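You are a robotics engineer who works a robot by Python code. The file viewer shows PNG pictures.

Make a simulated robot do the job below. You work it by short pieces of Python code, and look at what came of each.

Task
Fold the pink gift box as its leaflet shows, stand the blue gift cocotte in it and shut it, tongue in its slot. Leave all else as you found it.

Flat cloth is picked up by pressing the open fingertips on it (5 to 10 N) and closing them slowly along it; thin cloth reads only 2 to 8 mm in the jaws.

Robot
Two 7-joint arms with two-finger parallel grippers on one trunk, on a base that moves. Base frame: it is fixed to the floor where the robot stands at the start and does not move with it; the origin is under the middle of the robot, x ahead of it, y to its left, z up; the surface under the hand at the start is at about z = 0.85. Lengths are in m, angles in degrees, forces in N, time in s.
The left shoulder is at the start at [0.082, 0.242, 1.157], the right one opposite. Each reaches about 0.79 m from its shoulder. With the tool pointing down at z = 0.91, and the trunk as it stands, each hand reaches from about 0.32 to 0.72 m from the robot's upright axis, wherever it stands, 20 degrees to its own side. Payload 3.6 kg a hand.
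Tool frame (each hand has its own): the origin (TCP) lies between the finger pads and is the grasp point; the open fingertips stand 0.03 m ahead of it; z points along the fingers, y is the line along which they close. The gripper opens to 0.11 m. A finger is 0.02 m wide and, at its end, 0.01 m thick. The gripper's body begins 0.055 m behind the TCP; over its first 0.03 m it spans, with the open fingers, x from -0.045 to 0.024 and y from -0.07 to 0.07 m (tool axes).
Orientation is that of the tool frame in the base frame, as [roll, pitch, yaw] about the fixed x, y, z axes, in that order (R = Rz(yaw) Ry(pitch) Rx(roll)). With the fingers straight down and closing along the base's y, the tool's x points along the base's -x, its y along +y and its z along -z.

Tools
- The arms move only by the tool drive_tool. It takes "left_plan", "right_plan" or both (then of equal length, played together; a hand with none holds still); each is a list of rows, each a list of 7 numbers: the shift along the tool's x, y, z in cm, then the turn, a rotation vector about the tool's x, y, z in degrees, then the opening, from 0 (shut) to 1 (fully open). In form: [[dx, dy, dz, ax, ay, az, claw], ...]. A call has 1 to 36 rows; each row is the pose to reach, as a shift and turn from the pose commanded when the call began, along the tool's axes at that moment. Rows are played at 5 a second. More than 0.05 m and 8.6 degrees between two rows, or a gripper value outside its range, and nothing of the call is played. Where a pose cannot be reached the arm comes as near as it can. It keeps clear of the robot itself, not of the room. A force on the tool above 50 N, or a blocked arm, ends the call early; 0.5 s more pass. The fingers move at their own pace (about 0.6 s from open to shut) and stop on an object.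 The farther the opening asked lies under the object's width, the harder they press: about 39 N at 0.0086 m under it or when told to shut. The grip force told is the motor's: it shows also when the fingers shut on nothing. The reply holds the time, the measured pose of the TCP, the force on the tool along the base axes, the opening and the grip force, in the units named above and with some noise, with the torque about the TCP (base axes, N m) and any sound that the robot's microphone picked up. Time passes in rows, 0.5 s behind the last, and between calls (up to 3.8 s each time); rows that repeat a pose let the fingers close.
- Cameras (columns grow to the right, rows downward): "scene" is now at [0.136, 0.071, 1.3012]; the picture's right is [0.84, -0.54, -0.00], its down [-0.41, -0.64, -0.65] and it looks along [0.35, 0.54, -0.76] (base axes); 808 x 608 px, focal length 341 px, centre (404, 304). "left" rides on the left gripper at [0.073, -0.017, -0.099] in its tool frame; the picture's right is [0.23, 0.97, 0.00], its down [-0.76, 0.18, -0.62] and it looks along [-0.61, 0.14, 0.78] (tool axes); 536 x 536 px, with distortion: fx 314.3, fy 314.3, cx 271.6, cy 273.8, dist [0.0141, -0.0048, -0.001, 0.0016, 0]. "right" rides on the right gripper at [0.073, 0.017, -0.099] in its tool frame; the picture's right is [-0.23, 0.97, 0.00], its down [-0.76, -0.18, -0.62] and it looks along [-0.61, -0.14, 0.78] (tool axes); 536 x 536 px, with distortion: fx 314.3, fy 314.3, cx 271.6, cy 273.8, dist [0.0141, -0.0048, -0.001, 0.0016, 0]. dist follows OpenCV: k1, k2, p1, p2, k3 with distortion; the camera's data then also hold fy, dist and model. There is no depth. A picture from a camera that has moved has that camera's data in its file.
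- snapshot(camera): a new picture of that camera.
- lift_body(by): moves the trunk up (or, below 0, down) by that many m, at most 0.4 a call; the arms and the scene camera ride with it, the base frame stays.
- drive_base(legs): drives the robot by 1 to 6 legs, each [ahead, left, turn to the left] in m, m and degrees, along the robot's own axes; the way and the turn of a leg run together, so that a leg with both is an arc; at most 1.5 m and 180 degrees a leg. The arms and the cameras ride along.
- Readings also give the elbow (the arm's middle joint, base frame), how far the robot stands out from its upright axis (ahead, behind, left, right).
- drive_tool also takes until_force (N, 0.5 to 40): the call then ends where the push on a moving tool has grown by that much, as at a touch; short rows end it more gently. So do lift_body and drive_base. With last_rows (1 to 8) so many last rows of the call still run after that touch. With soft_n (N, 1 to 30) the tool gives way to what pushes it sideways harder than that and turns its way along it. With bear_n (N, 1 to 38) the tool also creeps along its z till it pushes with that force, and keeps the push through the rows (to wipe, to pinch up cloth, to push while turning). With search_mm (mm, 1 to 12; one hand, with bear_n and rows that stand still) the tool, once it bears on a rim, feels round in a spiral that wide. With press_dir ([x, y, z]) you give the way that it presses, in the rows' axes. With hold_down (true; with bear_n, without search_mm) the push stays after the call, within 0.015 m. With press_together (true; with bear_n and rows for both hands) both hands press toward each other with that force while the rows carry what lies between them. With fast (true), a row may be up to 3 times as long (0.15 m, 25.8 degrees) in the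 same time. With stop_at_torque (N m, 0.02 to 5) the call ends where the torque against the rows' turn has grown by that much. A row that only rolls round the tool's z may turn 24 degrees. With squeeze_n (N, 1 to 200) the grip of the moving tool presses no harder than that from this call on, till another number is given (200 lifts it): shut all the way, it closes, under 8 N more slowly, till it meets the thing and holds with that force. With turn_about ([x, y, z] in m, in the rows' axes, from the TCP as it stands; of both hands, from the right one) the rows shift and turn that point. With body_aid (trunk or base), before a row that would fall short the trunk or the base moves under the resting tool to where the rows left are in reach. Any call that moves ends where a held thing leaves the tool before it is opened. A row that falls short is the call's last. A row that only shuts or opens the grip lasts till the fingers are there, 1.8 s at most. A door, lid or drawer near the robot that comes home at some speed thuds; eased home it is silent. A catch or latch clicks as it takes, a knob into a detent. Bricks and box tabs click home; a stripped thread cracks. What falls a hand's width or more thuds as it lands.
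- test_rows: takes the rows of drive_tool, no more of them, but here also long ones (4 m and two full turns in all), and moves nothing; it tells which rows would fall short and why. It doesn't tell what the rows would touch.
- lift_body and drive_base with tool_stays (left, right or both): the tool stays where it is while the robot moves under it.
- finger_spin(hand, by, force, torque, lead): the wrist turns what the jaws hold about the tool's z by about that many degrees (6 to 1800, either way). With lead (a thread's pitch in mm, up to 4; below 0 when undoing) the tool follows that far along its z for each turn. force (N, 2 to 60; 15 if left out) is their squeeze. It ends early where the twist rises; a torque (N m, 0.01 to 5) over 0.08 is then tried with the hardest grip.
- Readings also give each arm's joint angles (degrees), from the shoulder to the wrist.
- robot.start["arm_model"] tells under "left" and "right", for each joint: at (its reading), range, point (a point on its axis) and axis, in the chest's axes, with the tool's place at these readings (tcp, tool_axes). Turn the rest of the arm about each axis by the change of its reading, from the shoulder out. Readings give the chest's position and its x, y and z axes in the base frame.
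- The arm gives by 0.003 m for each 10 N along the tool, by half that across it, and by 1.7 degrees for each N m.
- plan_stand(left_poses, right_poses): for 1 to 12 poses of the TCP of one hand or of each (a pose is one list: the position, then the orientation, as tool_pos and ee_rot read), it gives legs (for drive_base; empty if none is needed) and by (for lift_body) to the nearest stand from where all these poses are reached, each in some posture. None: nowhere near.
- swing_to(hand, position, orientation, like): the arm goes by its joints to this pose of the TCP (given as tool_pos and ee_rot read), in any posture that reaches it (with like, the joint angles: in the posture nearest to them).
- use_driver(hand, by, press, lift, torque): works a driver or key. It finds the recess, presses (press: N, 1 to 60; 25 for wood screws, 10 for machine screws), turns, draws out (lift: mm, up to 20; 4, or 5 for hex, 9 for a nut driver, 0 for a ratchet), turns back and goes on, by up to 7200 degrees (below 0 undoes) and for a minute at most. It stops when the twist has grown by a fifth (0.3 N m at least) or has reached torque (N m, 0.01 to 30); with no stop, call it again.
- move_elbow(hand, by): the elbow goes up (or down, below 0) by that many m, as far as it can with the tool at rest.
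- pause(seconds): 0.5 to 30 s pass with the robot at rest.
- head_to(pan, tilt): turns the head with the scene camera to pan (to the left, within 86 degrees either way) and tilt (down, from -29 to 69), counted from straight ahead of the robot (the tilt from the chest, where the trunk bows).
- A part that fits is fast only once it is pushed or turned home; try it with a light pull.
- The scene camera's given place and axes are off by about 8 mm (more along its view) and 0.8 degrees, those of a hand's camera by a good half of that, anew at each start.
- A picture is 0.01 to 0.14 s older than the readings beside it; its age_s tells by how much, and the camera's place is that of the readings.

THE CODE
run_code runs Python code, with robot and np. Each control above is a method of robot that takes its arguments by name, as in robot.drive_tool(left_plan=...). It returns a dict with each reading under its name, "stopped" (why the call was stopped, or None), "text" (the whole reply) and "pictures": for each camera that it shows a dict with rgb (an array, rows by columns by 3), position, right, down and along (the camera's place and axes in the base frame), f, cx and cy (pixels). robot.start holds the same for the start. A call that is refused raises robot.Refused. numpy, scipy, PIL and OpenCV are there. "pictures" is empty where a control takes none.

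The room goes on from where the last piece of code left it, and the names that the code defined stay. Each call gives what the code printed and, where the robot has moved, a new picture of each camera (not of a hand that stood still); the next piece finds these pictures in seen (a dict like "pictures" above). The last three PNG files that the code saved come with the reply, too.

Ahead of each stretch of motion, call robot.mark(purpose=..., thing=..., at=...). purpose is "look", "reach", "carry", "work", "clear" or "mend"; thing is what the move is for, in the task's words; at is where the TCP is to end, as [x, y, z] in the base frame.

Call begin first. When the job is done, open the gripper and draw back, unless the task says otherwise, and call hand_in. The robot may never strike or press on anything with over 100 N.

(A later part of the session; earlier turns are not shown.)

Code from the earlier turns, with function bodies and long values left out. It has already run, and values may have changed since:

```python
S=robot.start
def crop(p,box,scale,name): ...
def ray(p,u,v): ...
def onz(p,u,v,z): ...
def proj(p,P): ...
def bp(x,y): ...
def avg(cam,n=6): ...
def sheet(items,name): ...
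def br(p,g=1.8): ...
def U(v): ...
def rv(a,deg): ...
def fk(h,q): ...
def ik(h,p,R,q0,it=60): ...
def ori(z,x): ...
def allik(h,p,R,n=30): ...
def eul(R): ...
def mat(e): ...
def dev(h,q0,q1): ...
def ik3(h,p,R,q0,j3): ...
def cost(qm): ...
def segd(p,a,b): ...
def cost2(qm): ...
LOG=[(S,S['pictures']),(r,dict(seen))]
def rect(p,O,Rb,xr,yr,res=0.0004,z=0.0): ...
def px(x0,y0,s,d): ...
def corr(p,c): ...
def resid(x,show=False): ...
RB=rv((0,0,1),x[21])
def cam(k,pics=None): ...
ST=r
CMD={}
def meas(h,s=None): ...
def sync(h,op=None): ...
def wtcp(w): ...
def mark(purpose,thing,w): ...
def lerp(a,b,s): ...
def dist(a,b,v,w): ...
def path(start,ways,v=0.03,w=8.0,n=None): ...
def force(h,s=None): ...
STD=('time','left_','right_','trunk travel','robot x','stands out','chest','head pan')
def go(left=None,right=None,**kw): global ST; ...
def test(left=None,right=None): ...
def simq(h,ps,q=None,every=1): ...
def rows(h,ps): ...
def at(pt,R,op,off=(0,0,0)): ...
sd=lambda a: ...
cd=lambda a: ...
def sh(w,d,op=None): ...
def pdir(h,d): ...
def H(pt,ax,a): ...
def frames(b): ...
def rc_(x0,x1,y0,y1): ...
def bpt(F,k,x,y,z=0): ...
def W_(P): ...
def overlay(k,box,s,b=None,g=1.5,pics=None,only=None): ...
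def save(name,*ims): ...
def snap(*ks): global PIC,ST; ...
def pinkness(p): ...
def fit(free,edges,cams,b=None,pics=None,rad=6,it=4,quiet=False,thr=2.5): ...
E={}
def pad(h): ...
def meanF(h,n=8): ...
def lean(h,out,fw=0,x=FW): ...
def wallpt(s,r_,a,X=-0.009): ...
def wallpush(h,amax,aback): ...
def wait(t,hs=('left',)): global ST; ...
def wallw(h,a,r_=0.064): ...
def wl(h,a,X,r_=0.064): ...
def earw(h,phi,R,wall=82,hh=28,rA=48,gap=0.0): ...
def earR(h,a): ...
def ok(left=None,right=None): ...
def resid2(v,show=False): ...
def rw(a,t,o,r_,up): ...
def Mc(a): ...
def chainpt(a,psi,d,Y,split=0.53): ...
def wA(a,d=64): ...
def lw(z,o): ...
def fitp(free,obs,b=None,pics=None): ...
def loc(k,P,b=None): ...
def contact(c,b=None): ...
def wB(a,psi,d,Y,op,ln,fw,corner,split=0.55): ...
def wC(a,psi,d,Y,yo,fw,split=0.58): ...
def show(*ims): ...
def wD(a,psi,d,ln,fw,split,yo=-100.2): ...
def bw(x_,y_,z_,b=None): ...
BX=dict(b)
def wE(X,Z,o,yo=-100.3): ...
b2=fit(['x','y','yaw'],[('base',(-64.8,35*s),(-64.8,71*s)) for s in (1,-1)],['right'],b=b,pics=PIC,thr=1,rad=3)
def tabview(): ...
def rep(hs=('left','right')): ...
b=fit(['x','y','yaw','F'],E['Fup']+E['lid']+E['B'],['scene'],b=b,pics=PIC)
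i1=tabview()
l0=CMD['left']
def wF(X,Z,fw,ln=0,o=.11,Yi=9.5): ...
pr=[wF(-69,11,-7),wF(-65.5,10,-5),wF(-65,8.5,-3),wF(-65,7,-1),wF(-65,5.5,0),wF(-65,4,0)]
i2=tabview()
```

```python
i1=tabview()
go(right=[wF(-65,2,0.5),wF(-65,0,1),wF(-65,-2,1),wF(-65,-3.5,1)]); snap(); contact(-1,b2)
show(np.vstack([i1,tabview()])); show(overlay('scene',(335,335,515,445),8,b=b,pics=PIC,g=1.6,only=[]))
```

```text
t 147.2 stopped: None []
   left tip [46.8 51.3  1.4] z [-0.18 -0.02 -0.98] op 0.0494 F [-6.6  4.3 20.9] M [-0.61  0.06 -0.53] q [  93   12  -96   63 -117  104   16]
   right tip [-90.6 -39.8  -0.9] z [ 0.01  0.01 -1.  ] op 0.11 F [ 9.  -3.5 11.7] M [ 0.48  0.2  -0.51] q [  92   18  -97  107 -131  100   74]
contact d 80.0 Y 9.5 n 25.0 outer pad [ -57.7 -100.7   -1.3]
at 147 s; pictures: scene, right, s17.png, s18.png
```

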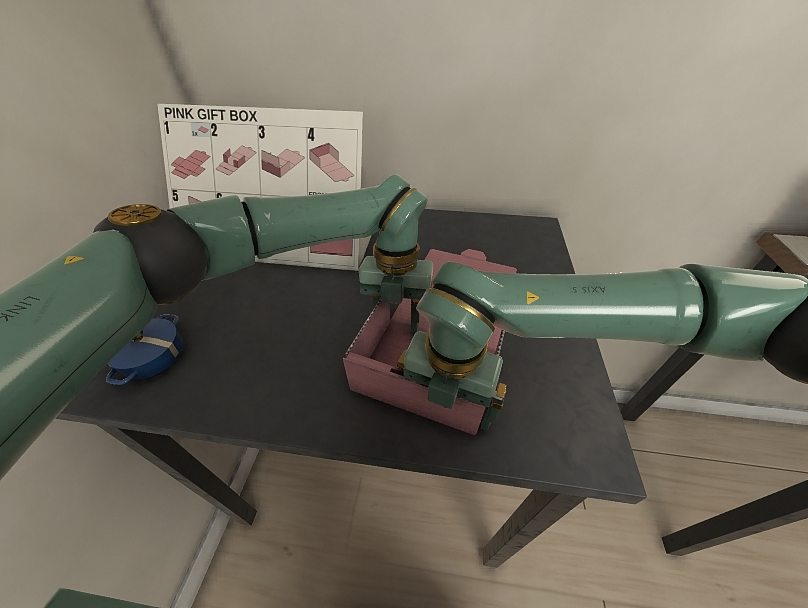

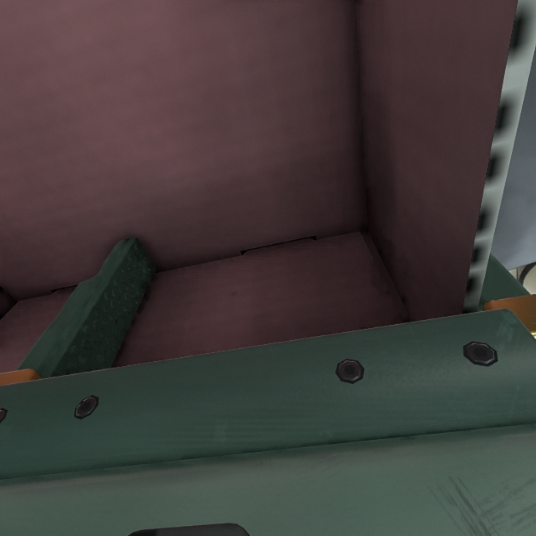

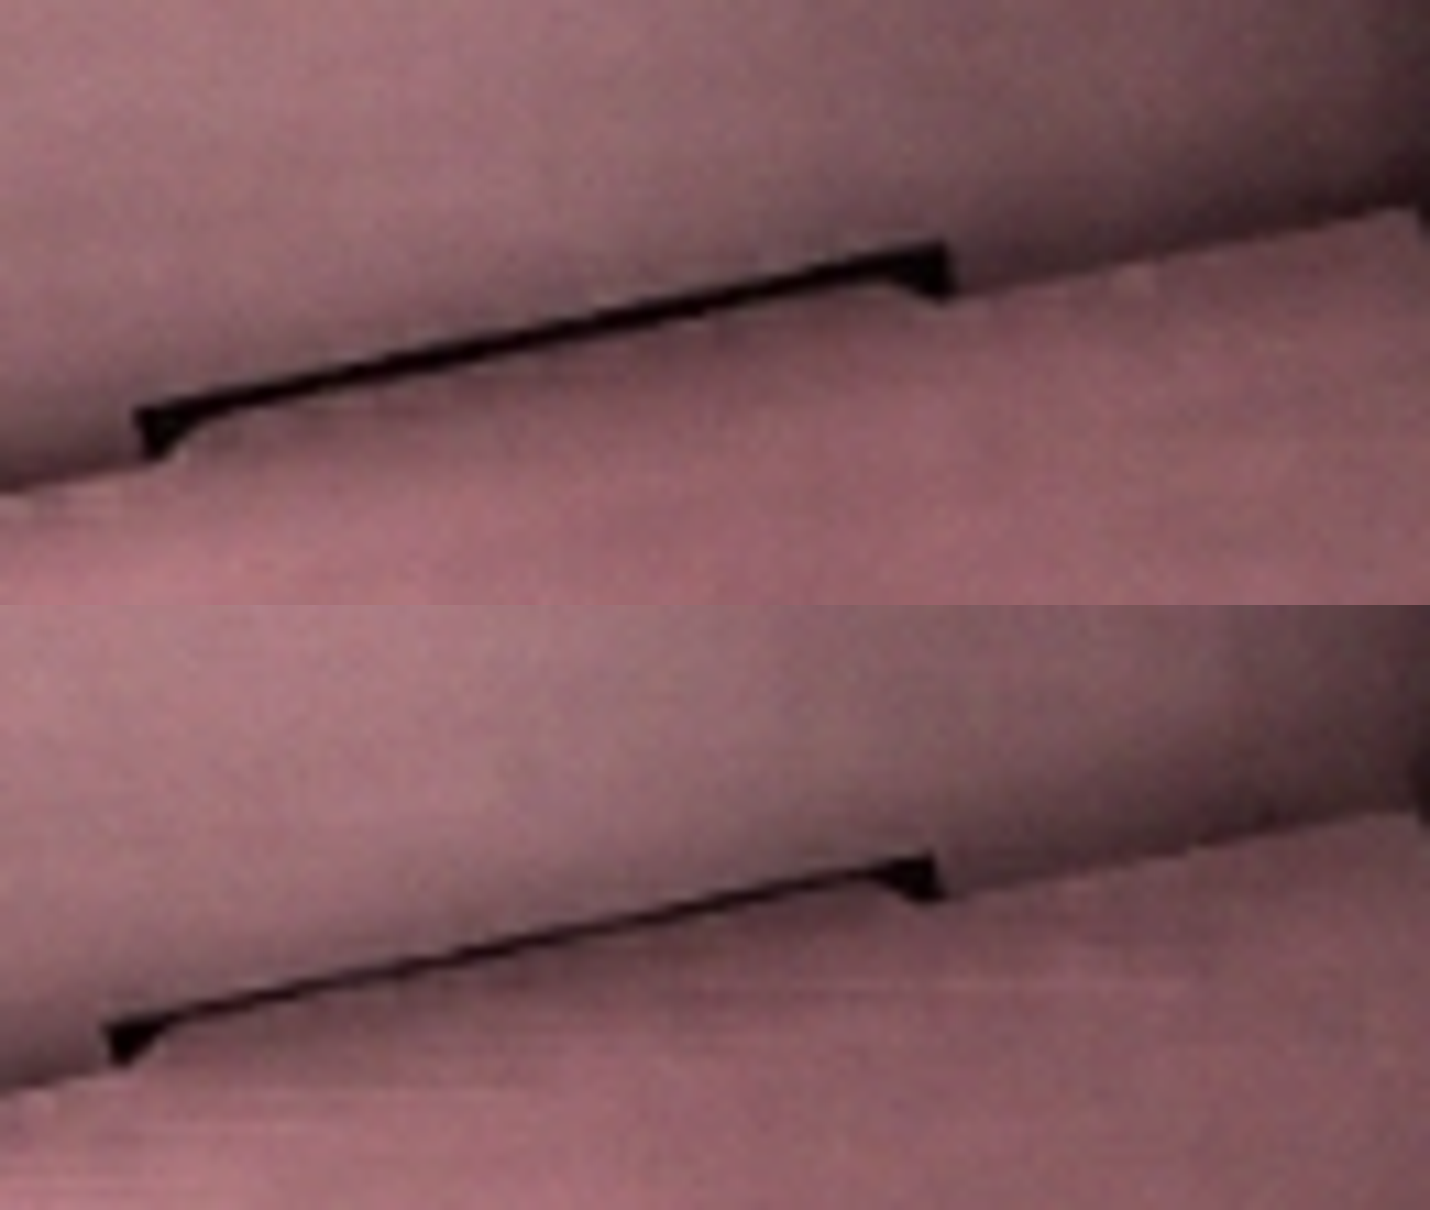

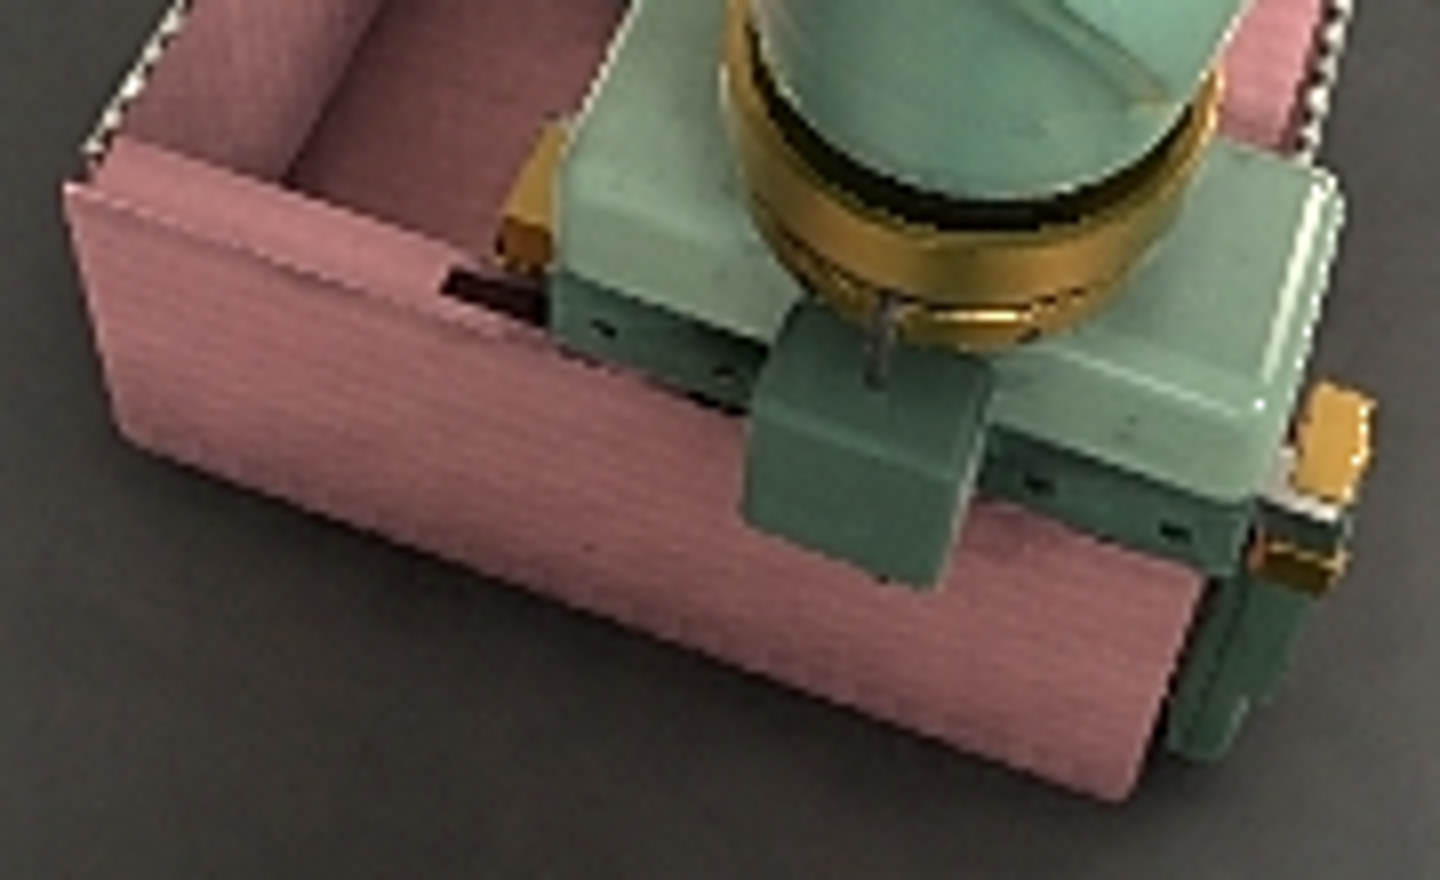

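```python
i1=tabview(); l0=CMD['left']
pr=[wF(-64,-3.5,1,o=o) for o in (.106,.103,.103,.103)]
pl=[(l0[0]+[0,-.0012*s,0],l0[1],o) for s,o in ((1,.044),(2,.0408),(2,.0408),(2,.0408))]
go(left=pl,right=pr); snap(); contact(-1,b2); print(ST['left_finger_force'],ST['right_finger_force'])
b=fit(['x','y','yaw','F'],E['Fup']+E['lid']+E['B'],['scene'],b=b,pics=PIC)
b.update(L=90,R=90,r1=75,r2=103)
show(np.vstack([i1,tabview()])); show(overlay('scene',(335,285,515,445),7,b=b,pics=PIC,g=1.6,only=['L','R','F','r1']))
show(overlay('right',(236,0,536,380),2.5,b={**b,'x':-26.2},pics=PIC,g=2,only=['R','r2']),overlay('left',(100,100,400,380),3,b=b,pics=PIC,only=['L']))
```

```text
t 148.6 stopped: None []
   left tip [47.4 52.5  1.8] z [-0.17 -0.02 -0.98] op 0.0453 F [-6.5 16.4 22.2] M [-0.59 -0.07 -0.46] q [  93   12  -96   63 -117  104   17]
   right tip [-90.2 -39.6   1.6] z [ 0.01  0.   -1.  ] op 0.1052 F [  2.8 -14.   12.9] M [ 0.59  0.11 -0.61] q [  92   18  -97  107 -132  100   74]
contact d 78.1 Y 7.5 n 23.7 outer pad [-57.6 -98.    1.4]
19.3 8.1
['scene'] {'x': -27.8, 'y': -7.2, 'yaw': -13.4, 'F': 88.8} n 126 med 0.23
at 149 s; pictures: scene, right, left, s19.png, s20.png, s21.png
```

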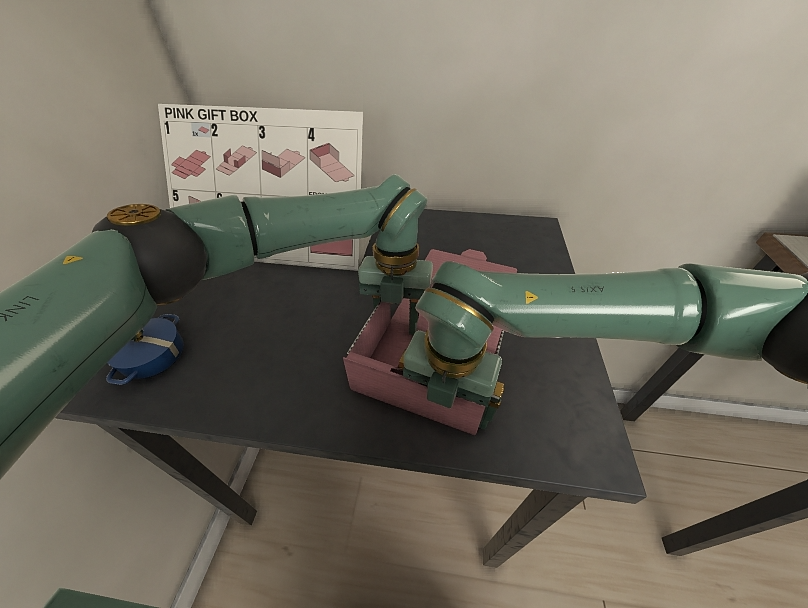

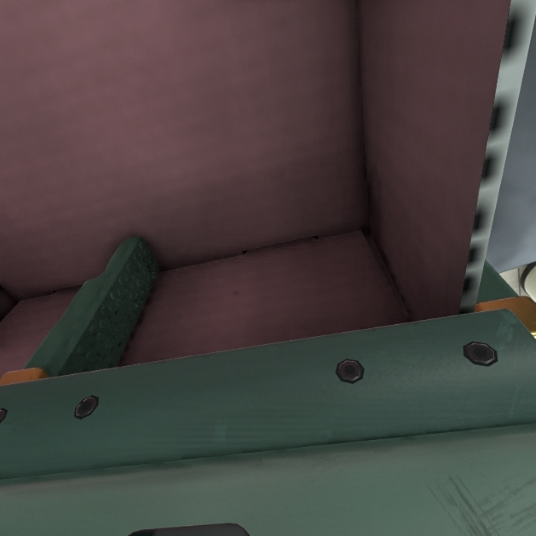

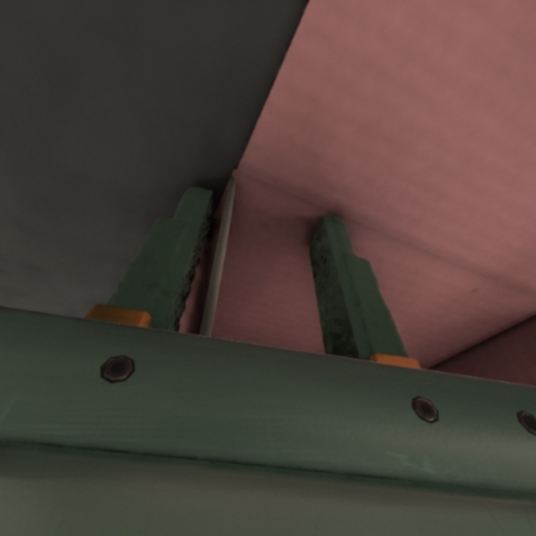

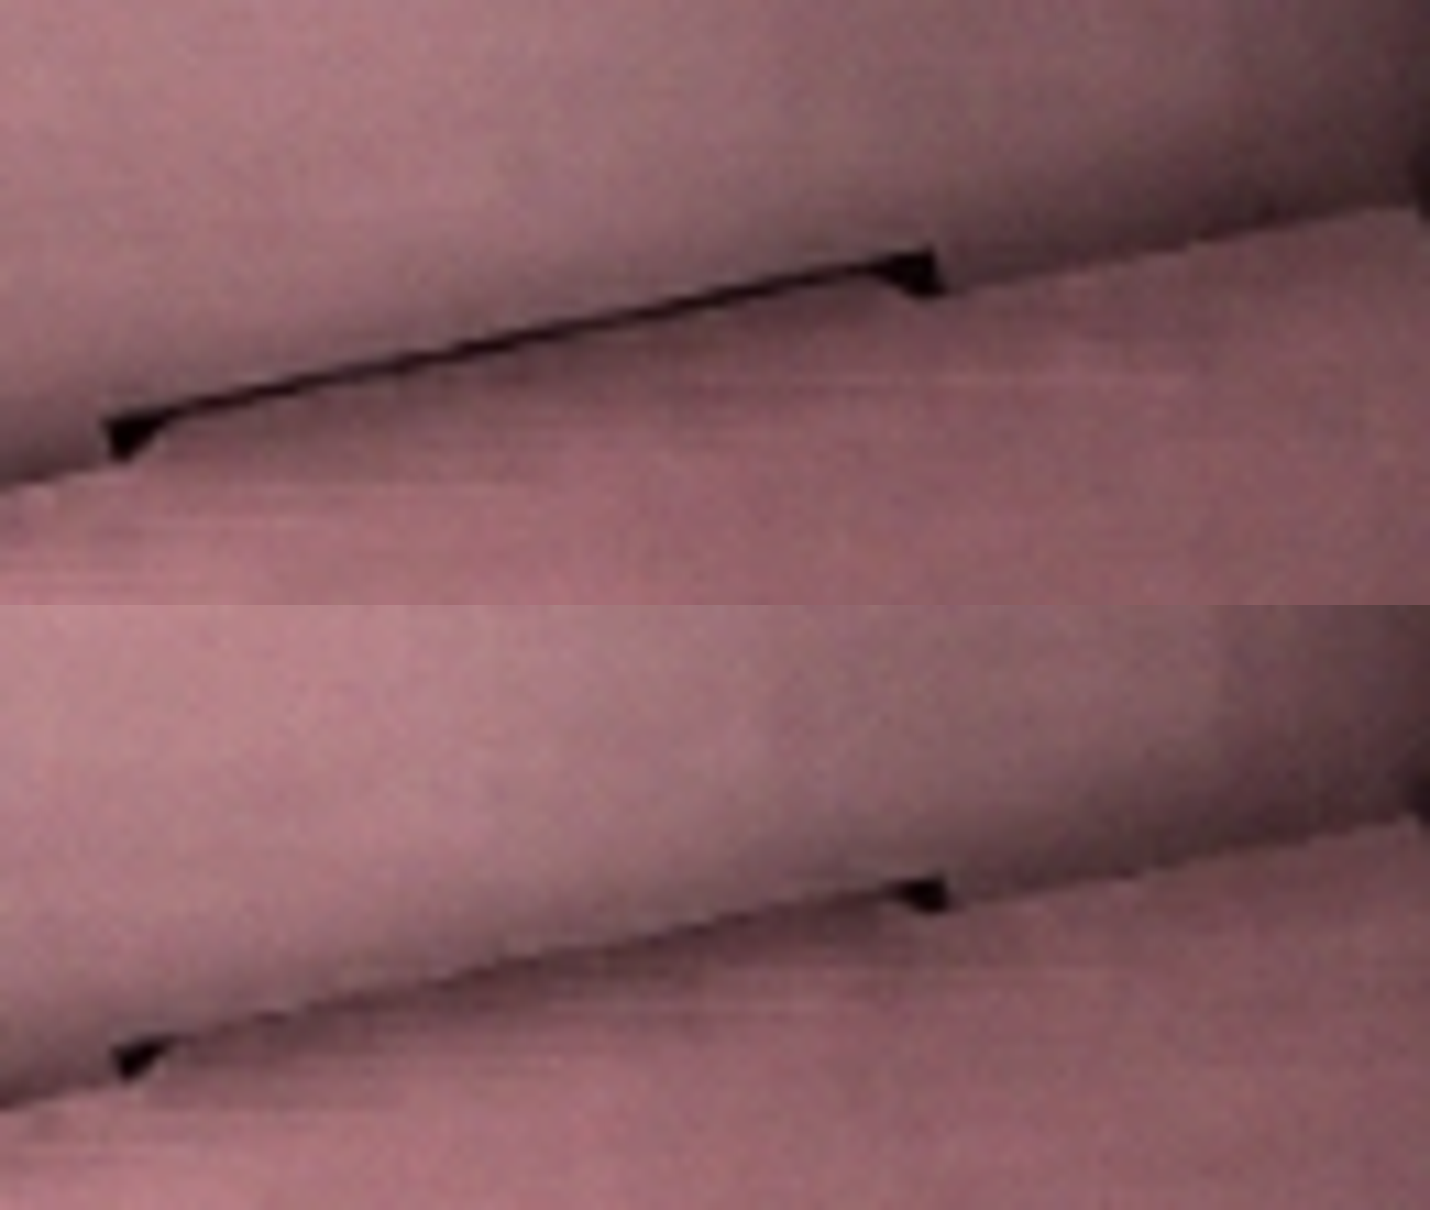

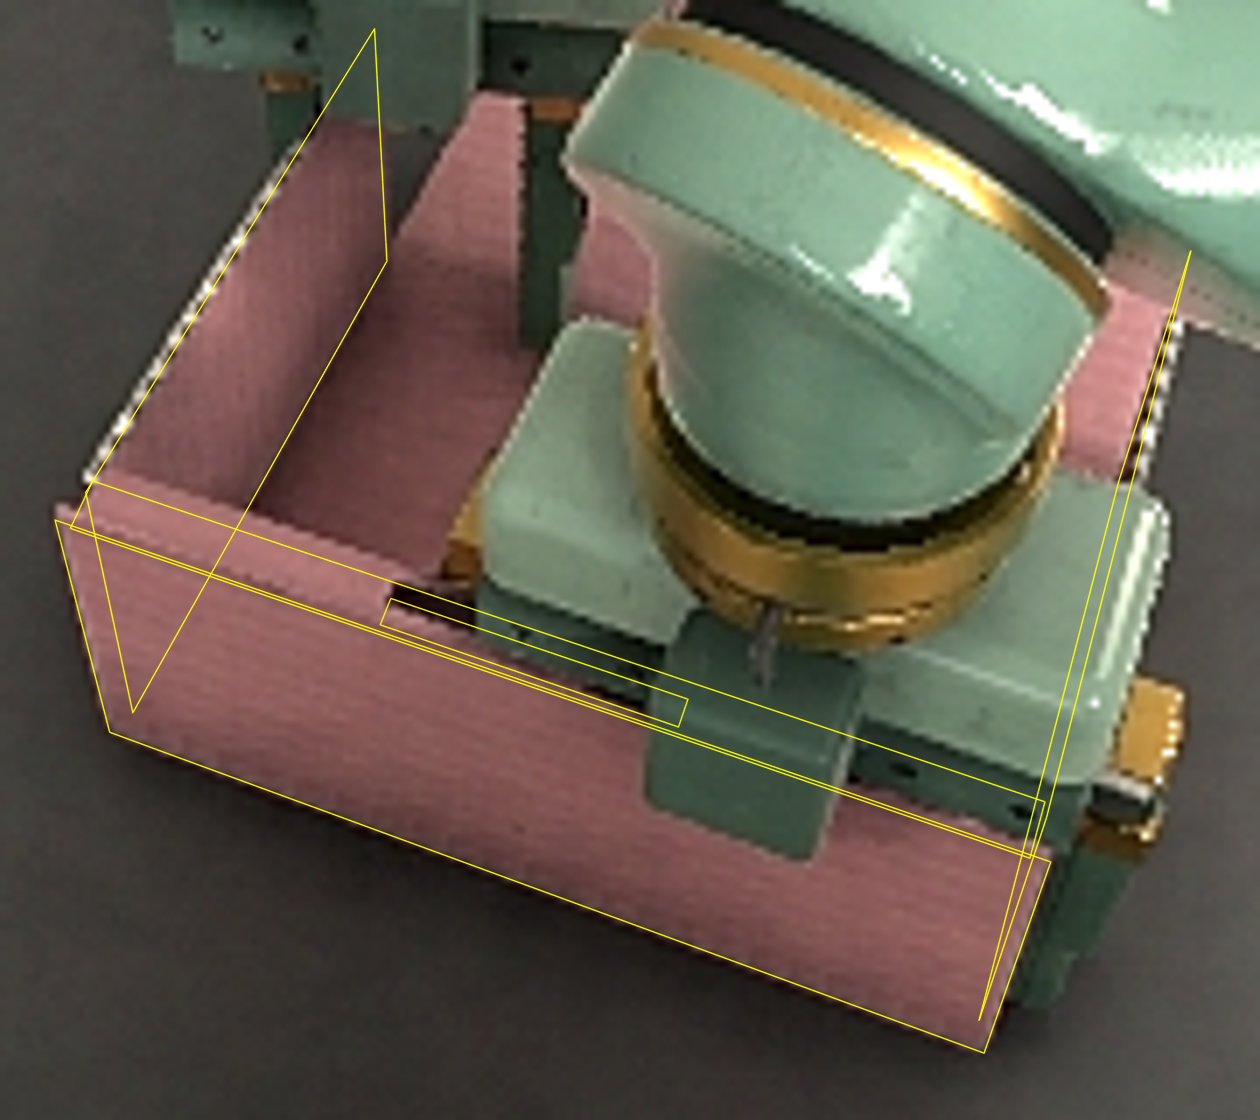

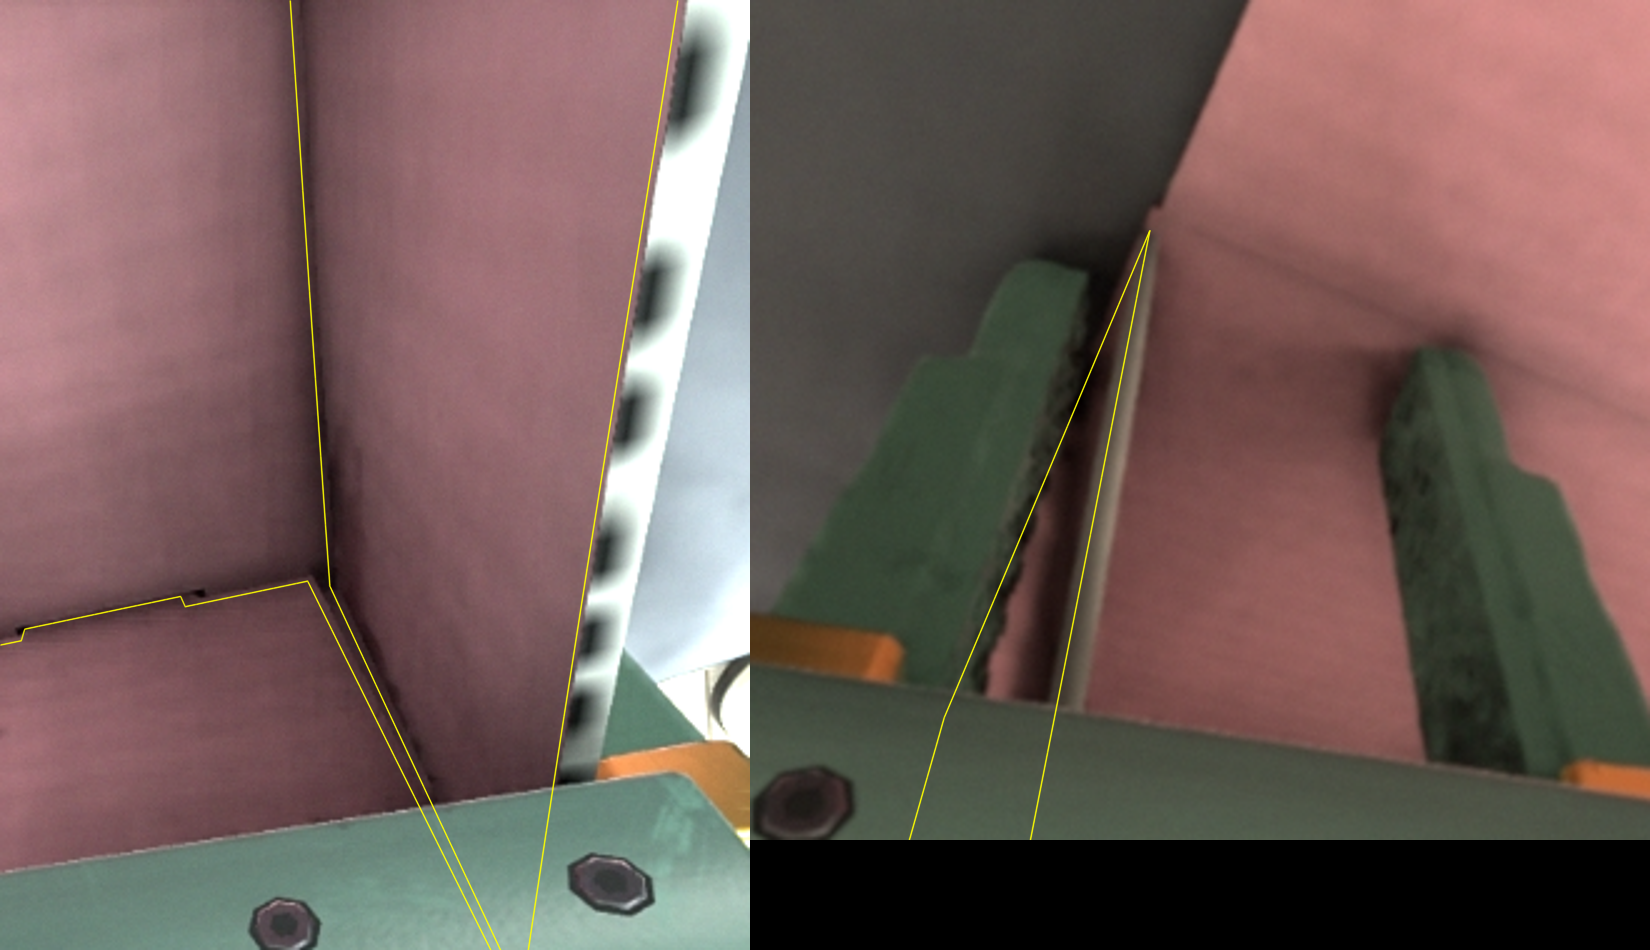

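```python
for s_,_ in LOG:
    ks=[(k,s_[k]) for k in s_ if k not in S and 'joints allow' not in k]
    if ks: print(s_['time'],ks)
print(robot.snapshot(camera='scene')['text'])
```

```text
25.5 [('right_still pressing with', 15)]
33.1 [('right_still pressing with', 15)]
34.9 [('right_still pressing with', 15)]
41.7 [('left_mean force', [0.8, 1.68, 0.65]), ('right_mean force', [-0.15, -1.65, 16.05]), ('right_still pressing with', 15)]
43.0 [('right_still pressing with', 15)]
44.0 [('left_mean force', [-0.08, -0.06, -0.09]), ('right_mean force', [0.03, -1.28, 15.68]), ('right_still pressing with', 15)]
46.7 [('right_still pressing with', 15), ('stopped in row 4 (left hand)', "the force on the tool changed by as much as was asked; the commanded pose now lies on the row's line, as far along as the tool got")]
56.6 [('right_still pressing with', 15)]
59.8 [('right_still pressing with', 15)]
86.9 [('left_mean force', [-1.59, 1.72, 15.7]), ('left_still pressing with', 20), ('right_mean force', [-0.07, -0.12, -0.06])]
88.4 [('left_still pressing with', 20)]
93.5 [('left_still pressing with', 20)]
107.7 [('left_mean force', [-2.29, 3.07, 20.4]), ('left_still pressing with', 20), ('right_mean force', [1.77, -2.65, 2.24])]
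111.1 [('left_still pressing with', 20)]
117.7 [('left_mean force', [-1.5, 2.22, 20.07]), ('left_still pressing with', 20), ('right_mean force', [-1.09, 0.12, 1.15])]
135.7 [('stopped in row 4 (right hand)', "the force on the tool changed by as much as was asked; the commanded pose now lies on the row's line, as far along as the tool got")]
148.6 [('left_mean force', [-12.14, 12.59, 23.83]), ('right_mean force', [9.27, -10.86, 13.13])]
taken
at 149 s; pictures: none, as the robot has not moved
```

```python
def force(h,s=None):
    s=s or ST; return RB.T@np.array(s.get(h+'_mean force',s[h+'_ft_force']))
def rep(hs=('left','right')):
    print('t',ST['time'],'stopped:',ST['stopped'],[(k,ST[k]) for k in ST if k not in S and 'joints allow' not in k and 'mean force' not in k and not k.startswith('stopped')])
    for h in hs:
        p,R,o=meas(h); print('  ',h,'tip',(p*1000).round(1),'z',R[:,2].round(2),'op',o,'F',force(h).round(1),'M',(RB.T@ST[h+'_moment']).round(2),'q',np.round(ST[h+'_joint angles']).astype(int))
BX.update(x=-27,y=-7.5,yaw=-13.4,L=90,R=90,F=89,r1=78,r2=101)
Rz=rv((0,0,1),BX['yaw']); l0=CMD['left']; Rp=Rz@lean('left',30)
def lp(Z,Y=58.5): return at(bw(-64.5,Y,Z),Rp,0.045,(0,0.0225,0))
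a1=(l0[0]+[0,.004,.008],l0[1],.047); a2=(l0[0]+[0,.008,.016],l0[1],.052)
pl=[a1,a2]+path(a2,[(bw(45,82,60),Rz@lean('left',6,-6),.05),(bw(0,84,90),Rz@lean('left',18,-2),.045),lp(102,66),lp(93,61)],v=0.02)
pr=[wF(-64,-5,1,o=.106,Yi=8)]*len(pl)
mark('work','pink gift box: press the top of the inner wall down',lp(84))
if ok(left=pl,right=pr):
    go(left=pl,right=pr); print(CMD['left'][0]-meas('left')[0]); snap(); i1=tabview()
    show(i1); show(overlay('left',(100,100,400,380),4,b=BX,pics=PIC,only=['L','r1']))
```

```text
t 151.2 stopped: None [('heard', 'click, click')]
   left tip [-71.5  84.8  83.5] z [-0.12 -0.48 -0.87] op 0.0447 F [1.  2.1 0.7] M [ 0.08 -0.04 -0.02] q [  84   48  -76  114 -105   87   24]
   right tip [-91.1 -38.4   1.8] z [ 0.01  0.01 -1.  ] op 0.1069 F [ 2.4 -5.8 13.9] M [ 0.57 -0.09 -0.17] q [  92   18  -97  108 -132  100   75]
[ 0.0004  0.0009 -0.0017]
at 151 s; pictures: scene, left, s22.png, s23.png
```

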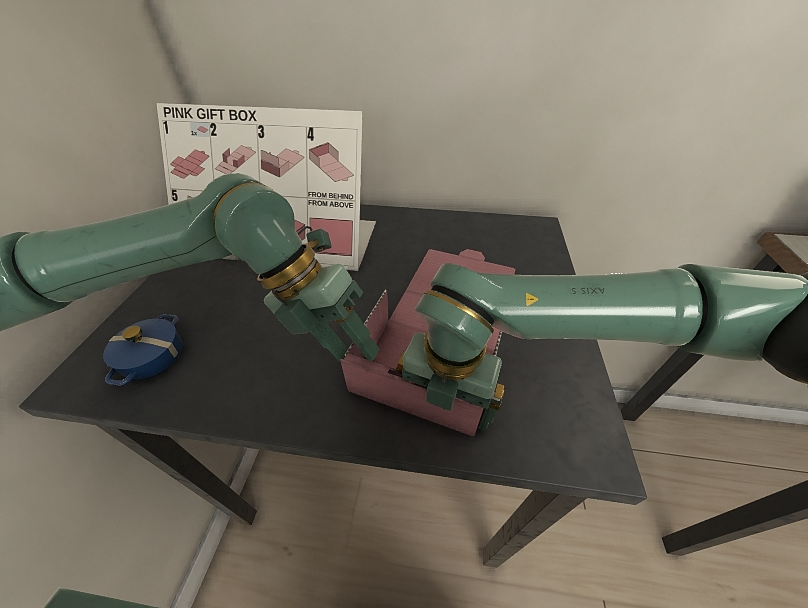

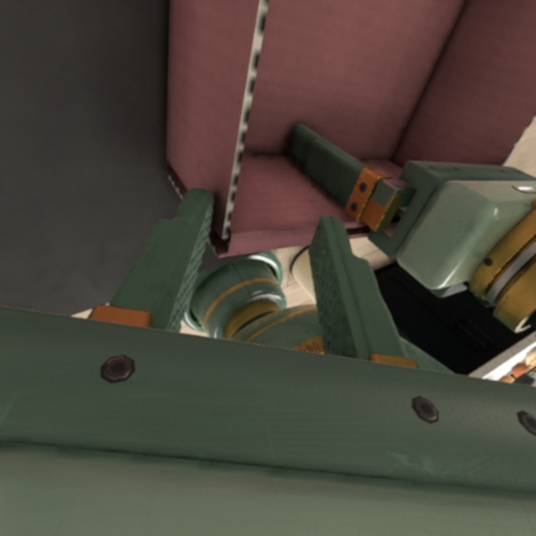

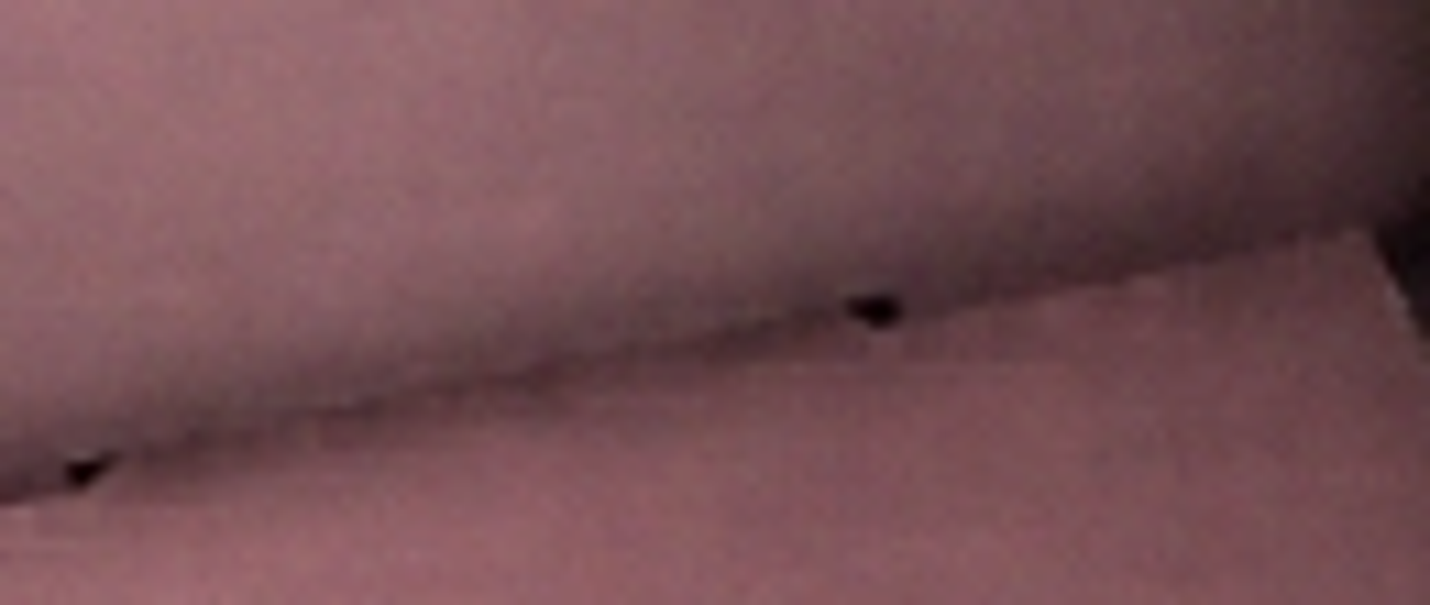

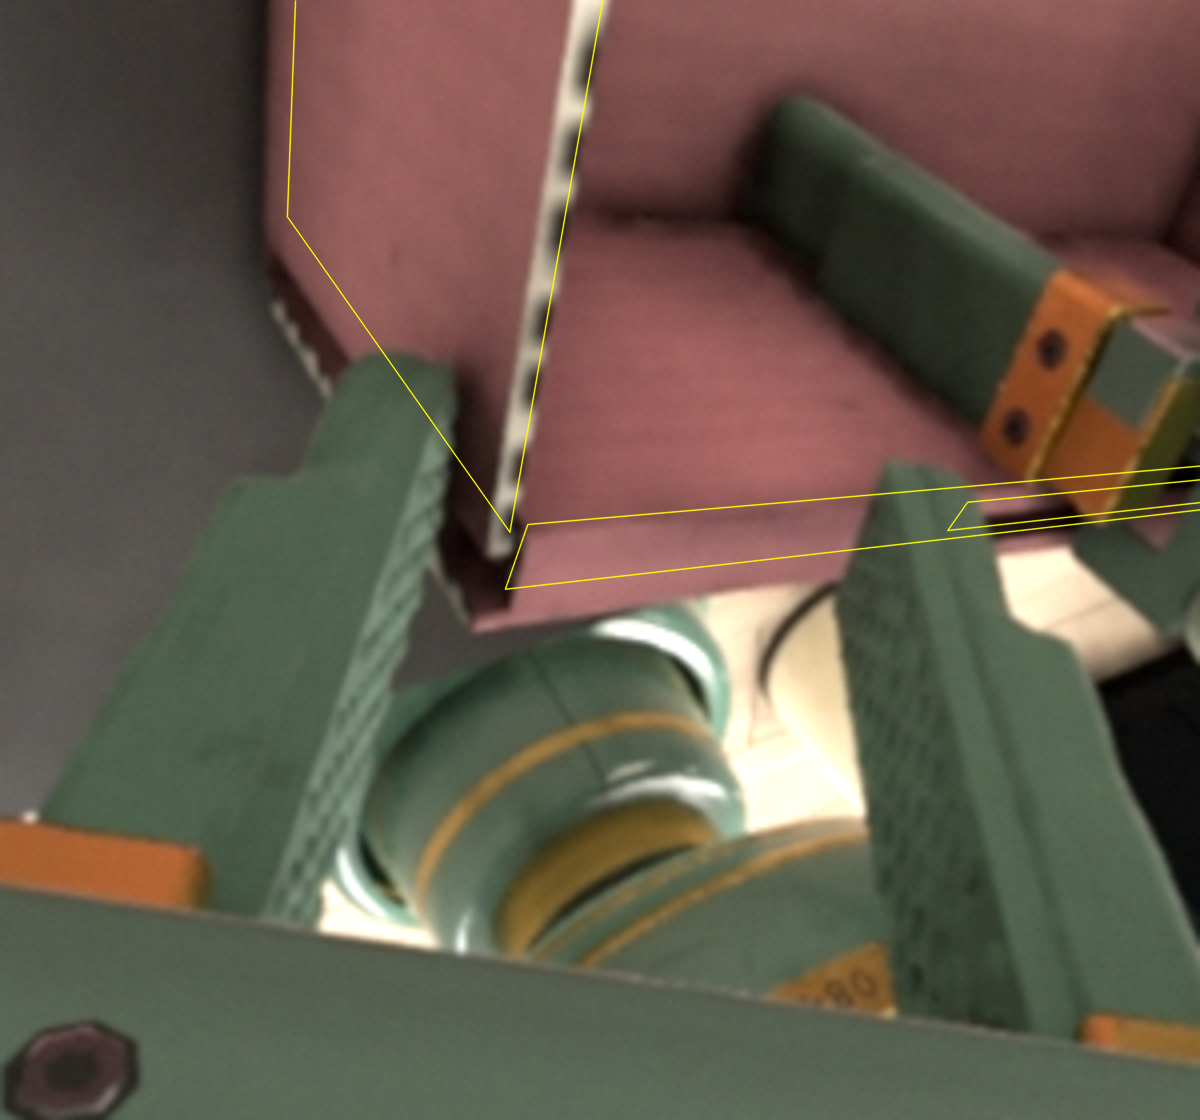

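```python
b=fit(['x','y','yaw','F'],E['Fup']+E['lid']+E['B'],['scene'],b=b,pics=PIC)
BX.update(x=b['x']+.3,y=b['y'],yaw=b['yaw'])
def lp(Z,Y=59): return at(bw(-66,Y,Z),Rp,0.045,(0,0.0225,0))
go(left=[lp(89,60),lp(85),lp(82),lp(80),lp(79),lp(79)]); snap()
p,R_,o=meas('left'); print(loc('base',p+R_@[0,o/2,0]))
show(np.vstack([i1,tabview()])); show(overlay('left',(100,100,400,380),4,b=BX,pics=PIC,only=['L','r1']))
```

```text
['scene'] {'x': -29.2, 'y': -4.7, 'yaw': -13.1, 'F': 88.7} n 152 med 0.01
t 152.7 stopped: None []
   left tip [-76.5  85.9  73.4] z [-0.12 -0.49 -0.86] op 0.045 F [-0.4  5.2 12.5] M [-0.34  0.08 -0.04] q [  82   49  -76  115 -105   85   24]
   right tip [-91.1 -38.3   1.8] z [ 0.01  0.01 -1.  ] op 0.1069 F [ 4.  -4.4 14.9] M [ 0.57 -0.02 -0.16] q [  92   18  -97  108 -132  100   75]
[-66.8968  58.1033  84.8281]
at 153 s; pictures: scene, left, s24.png, s25.png
```

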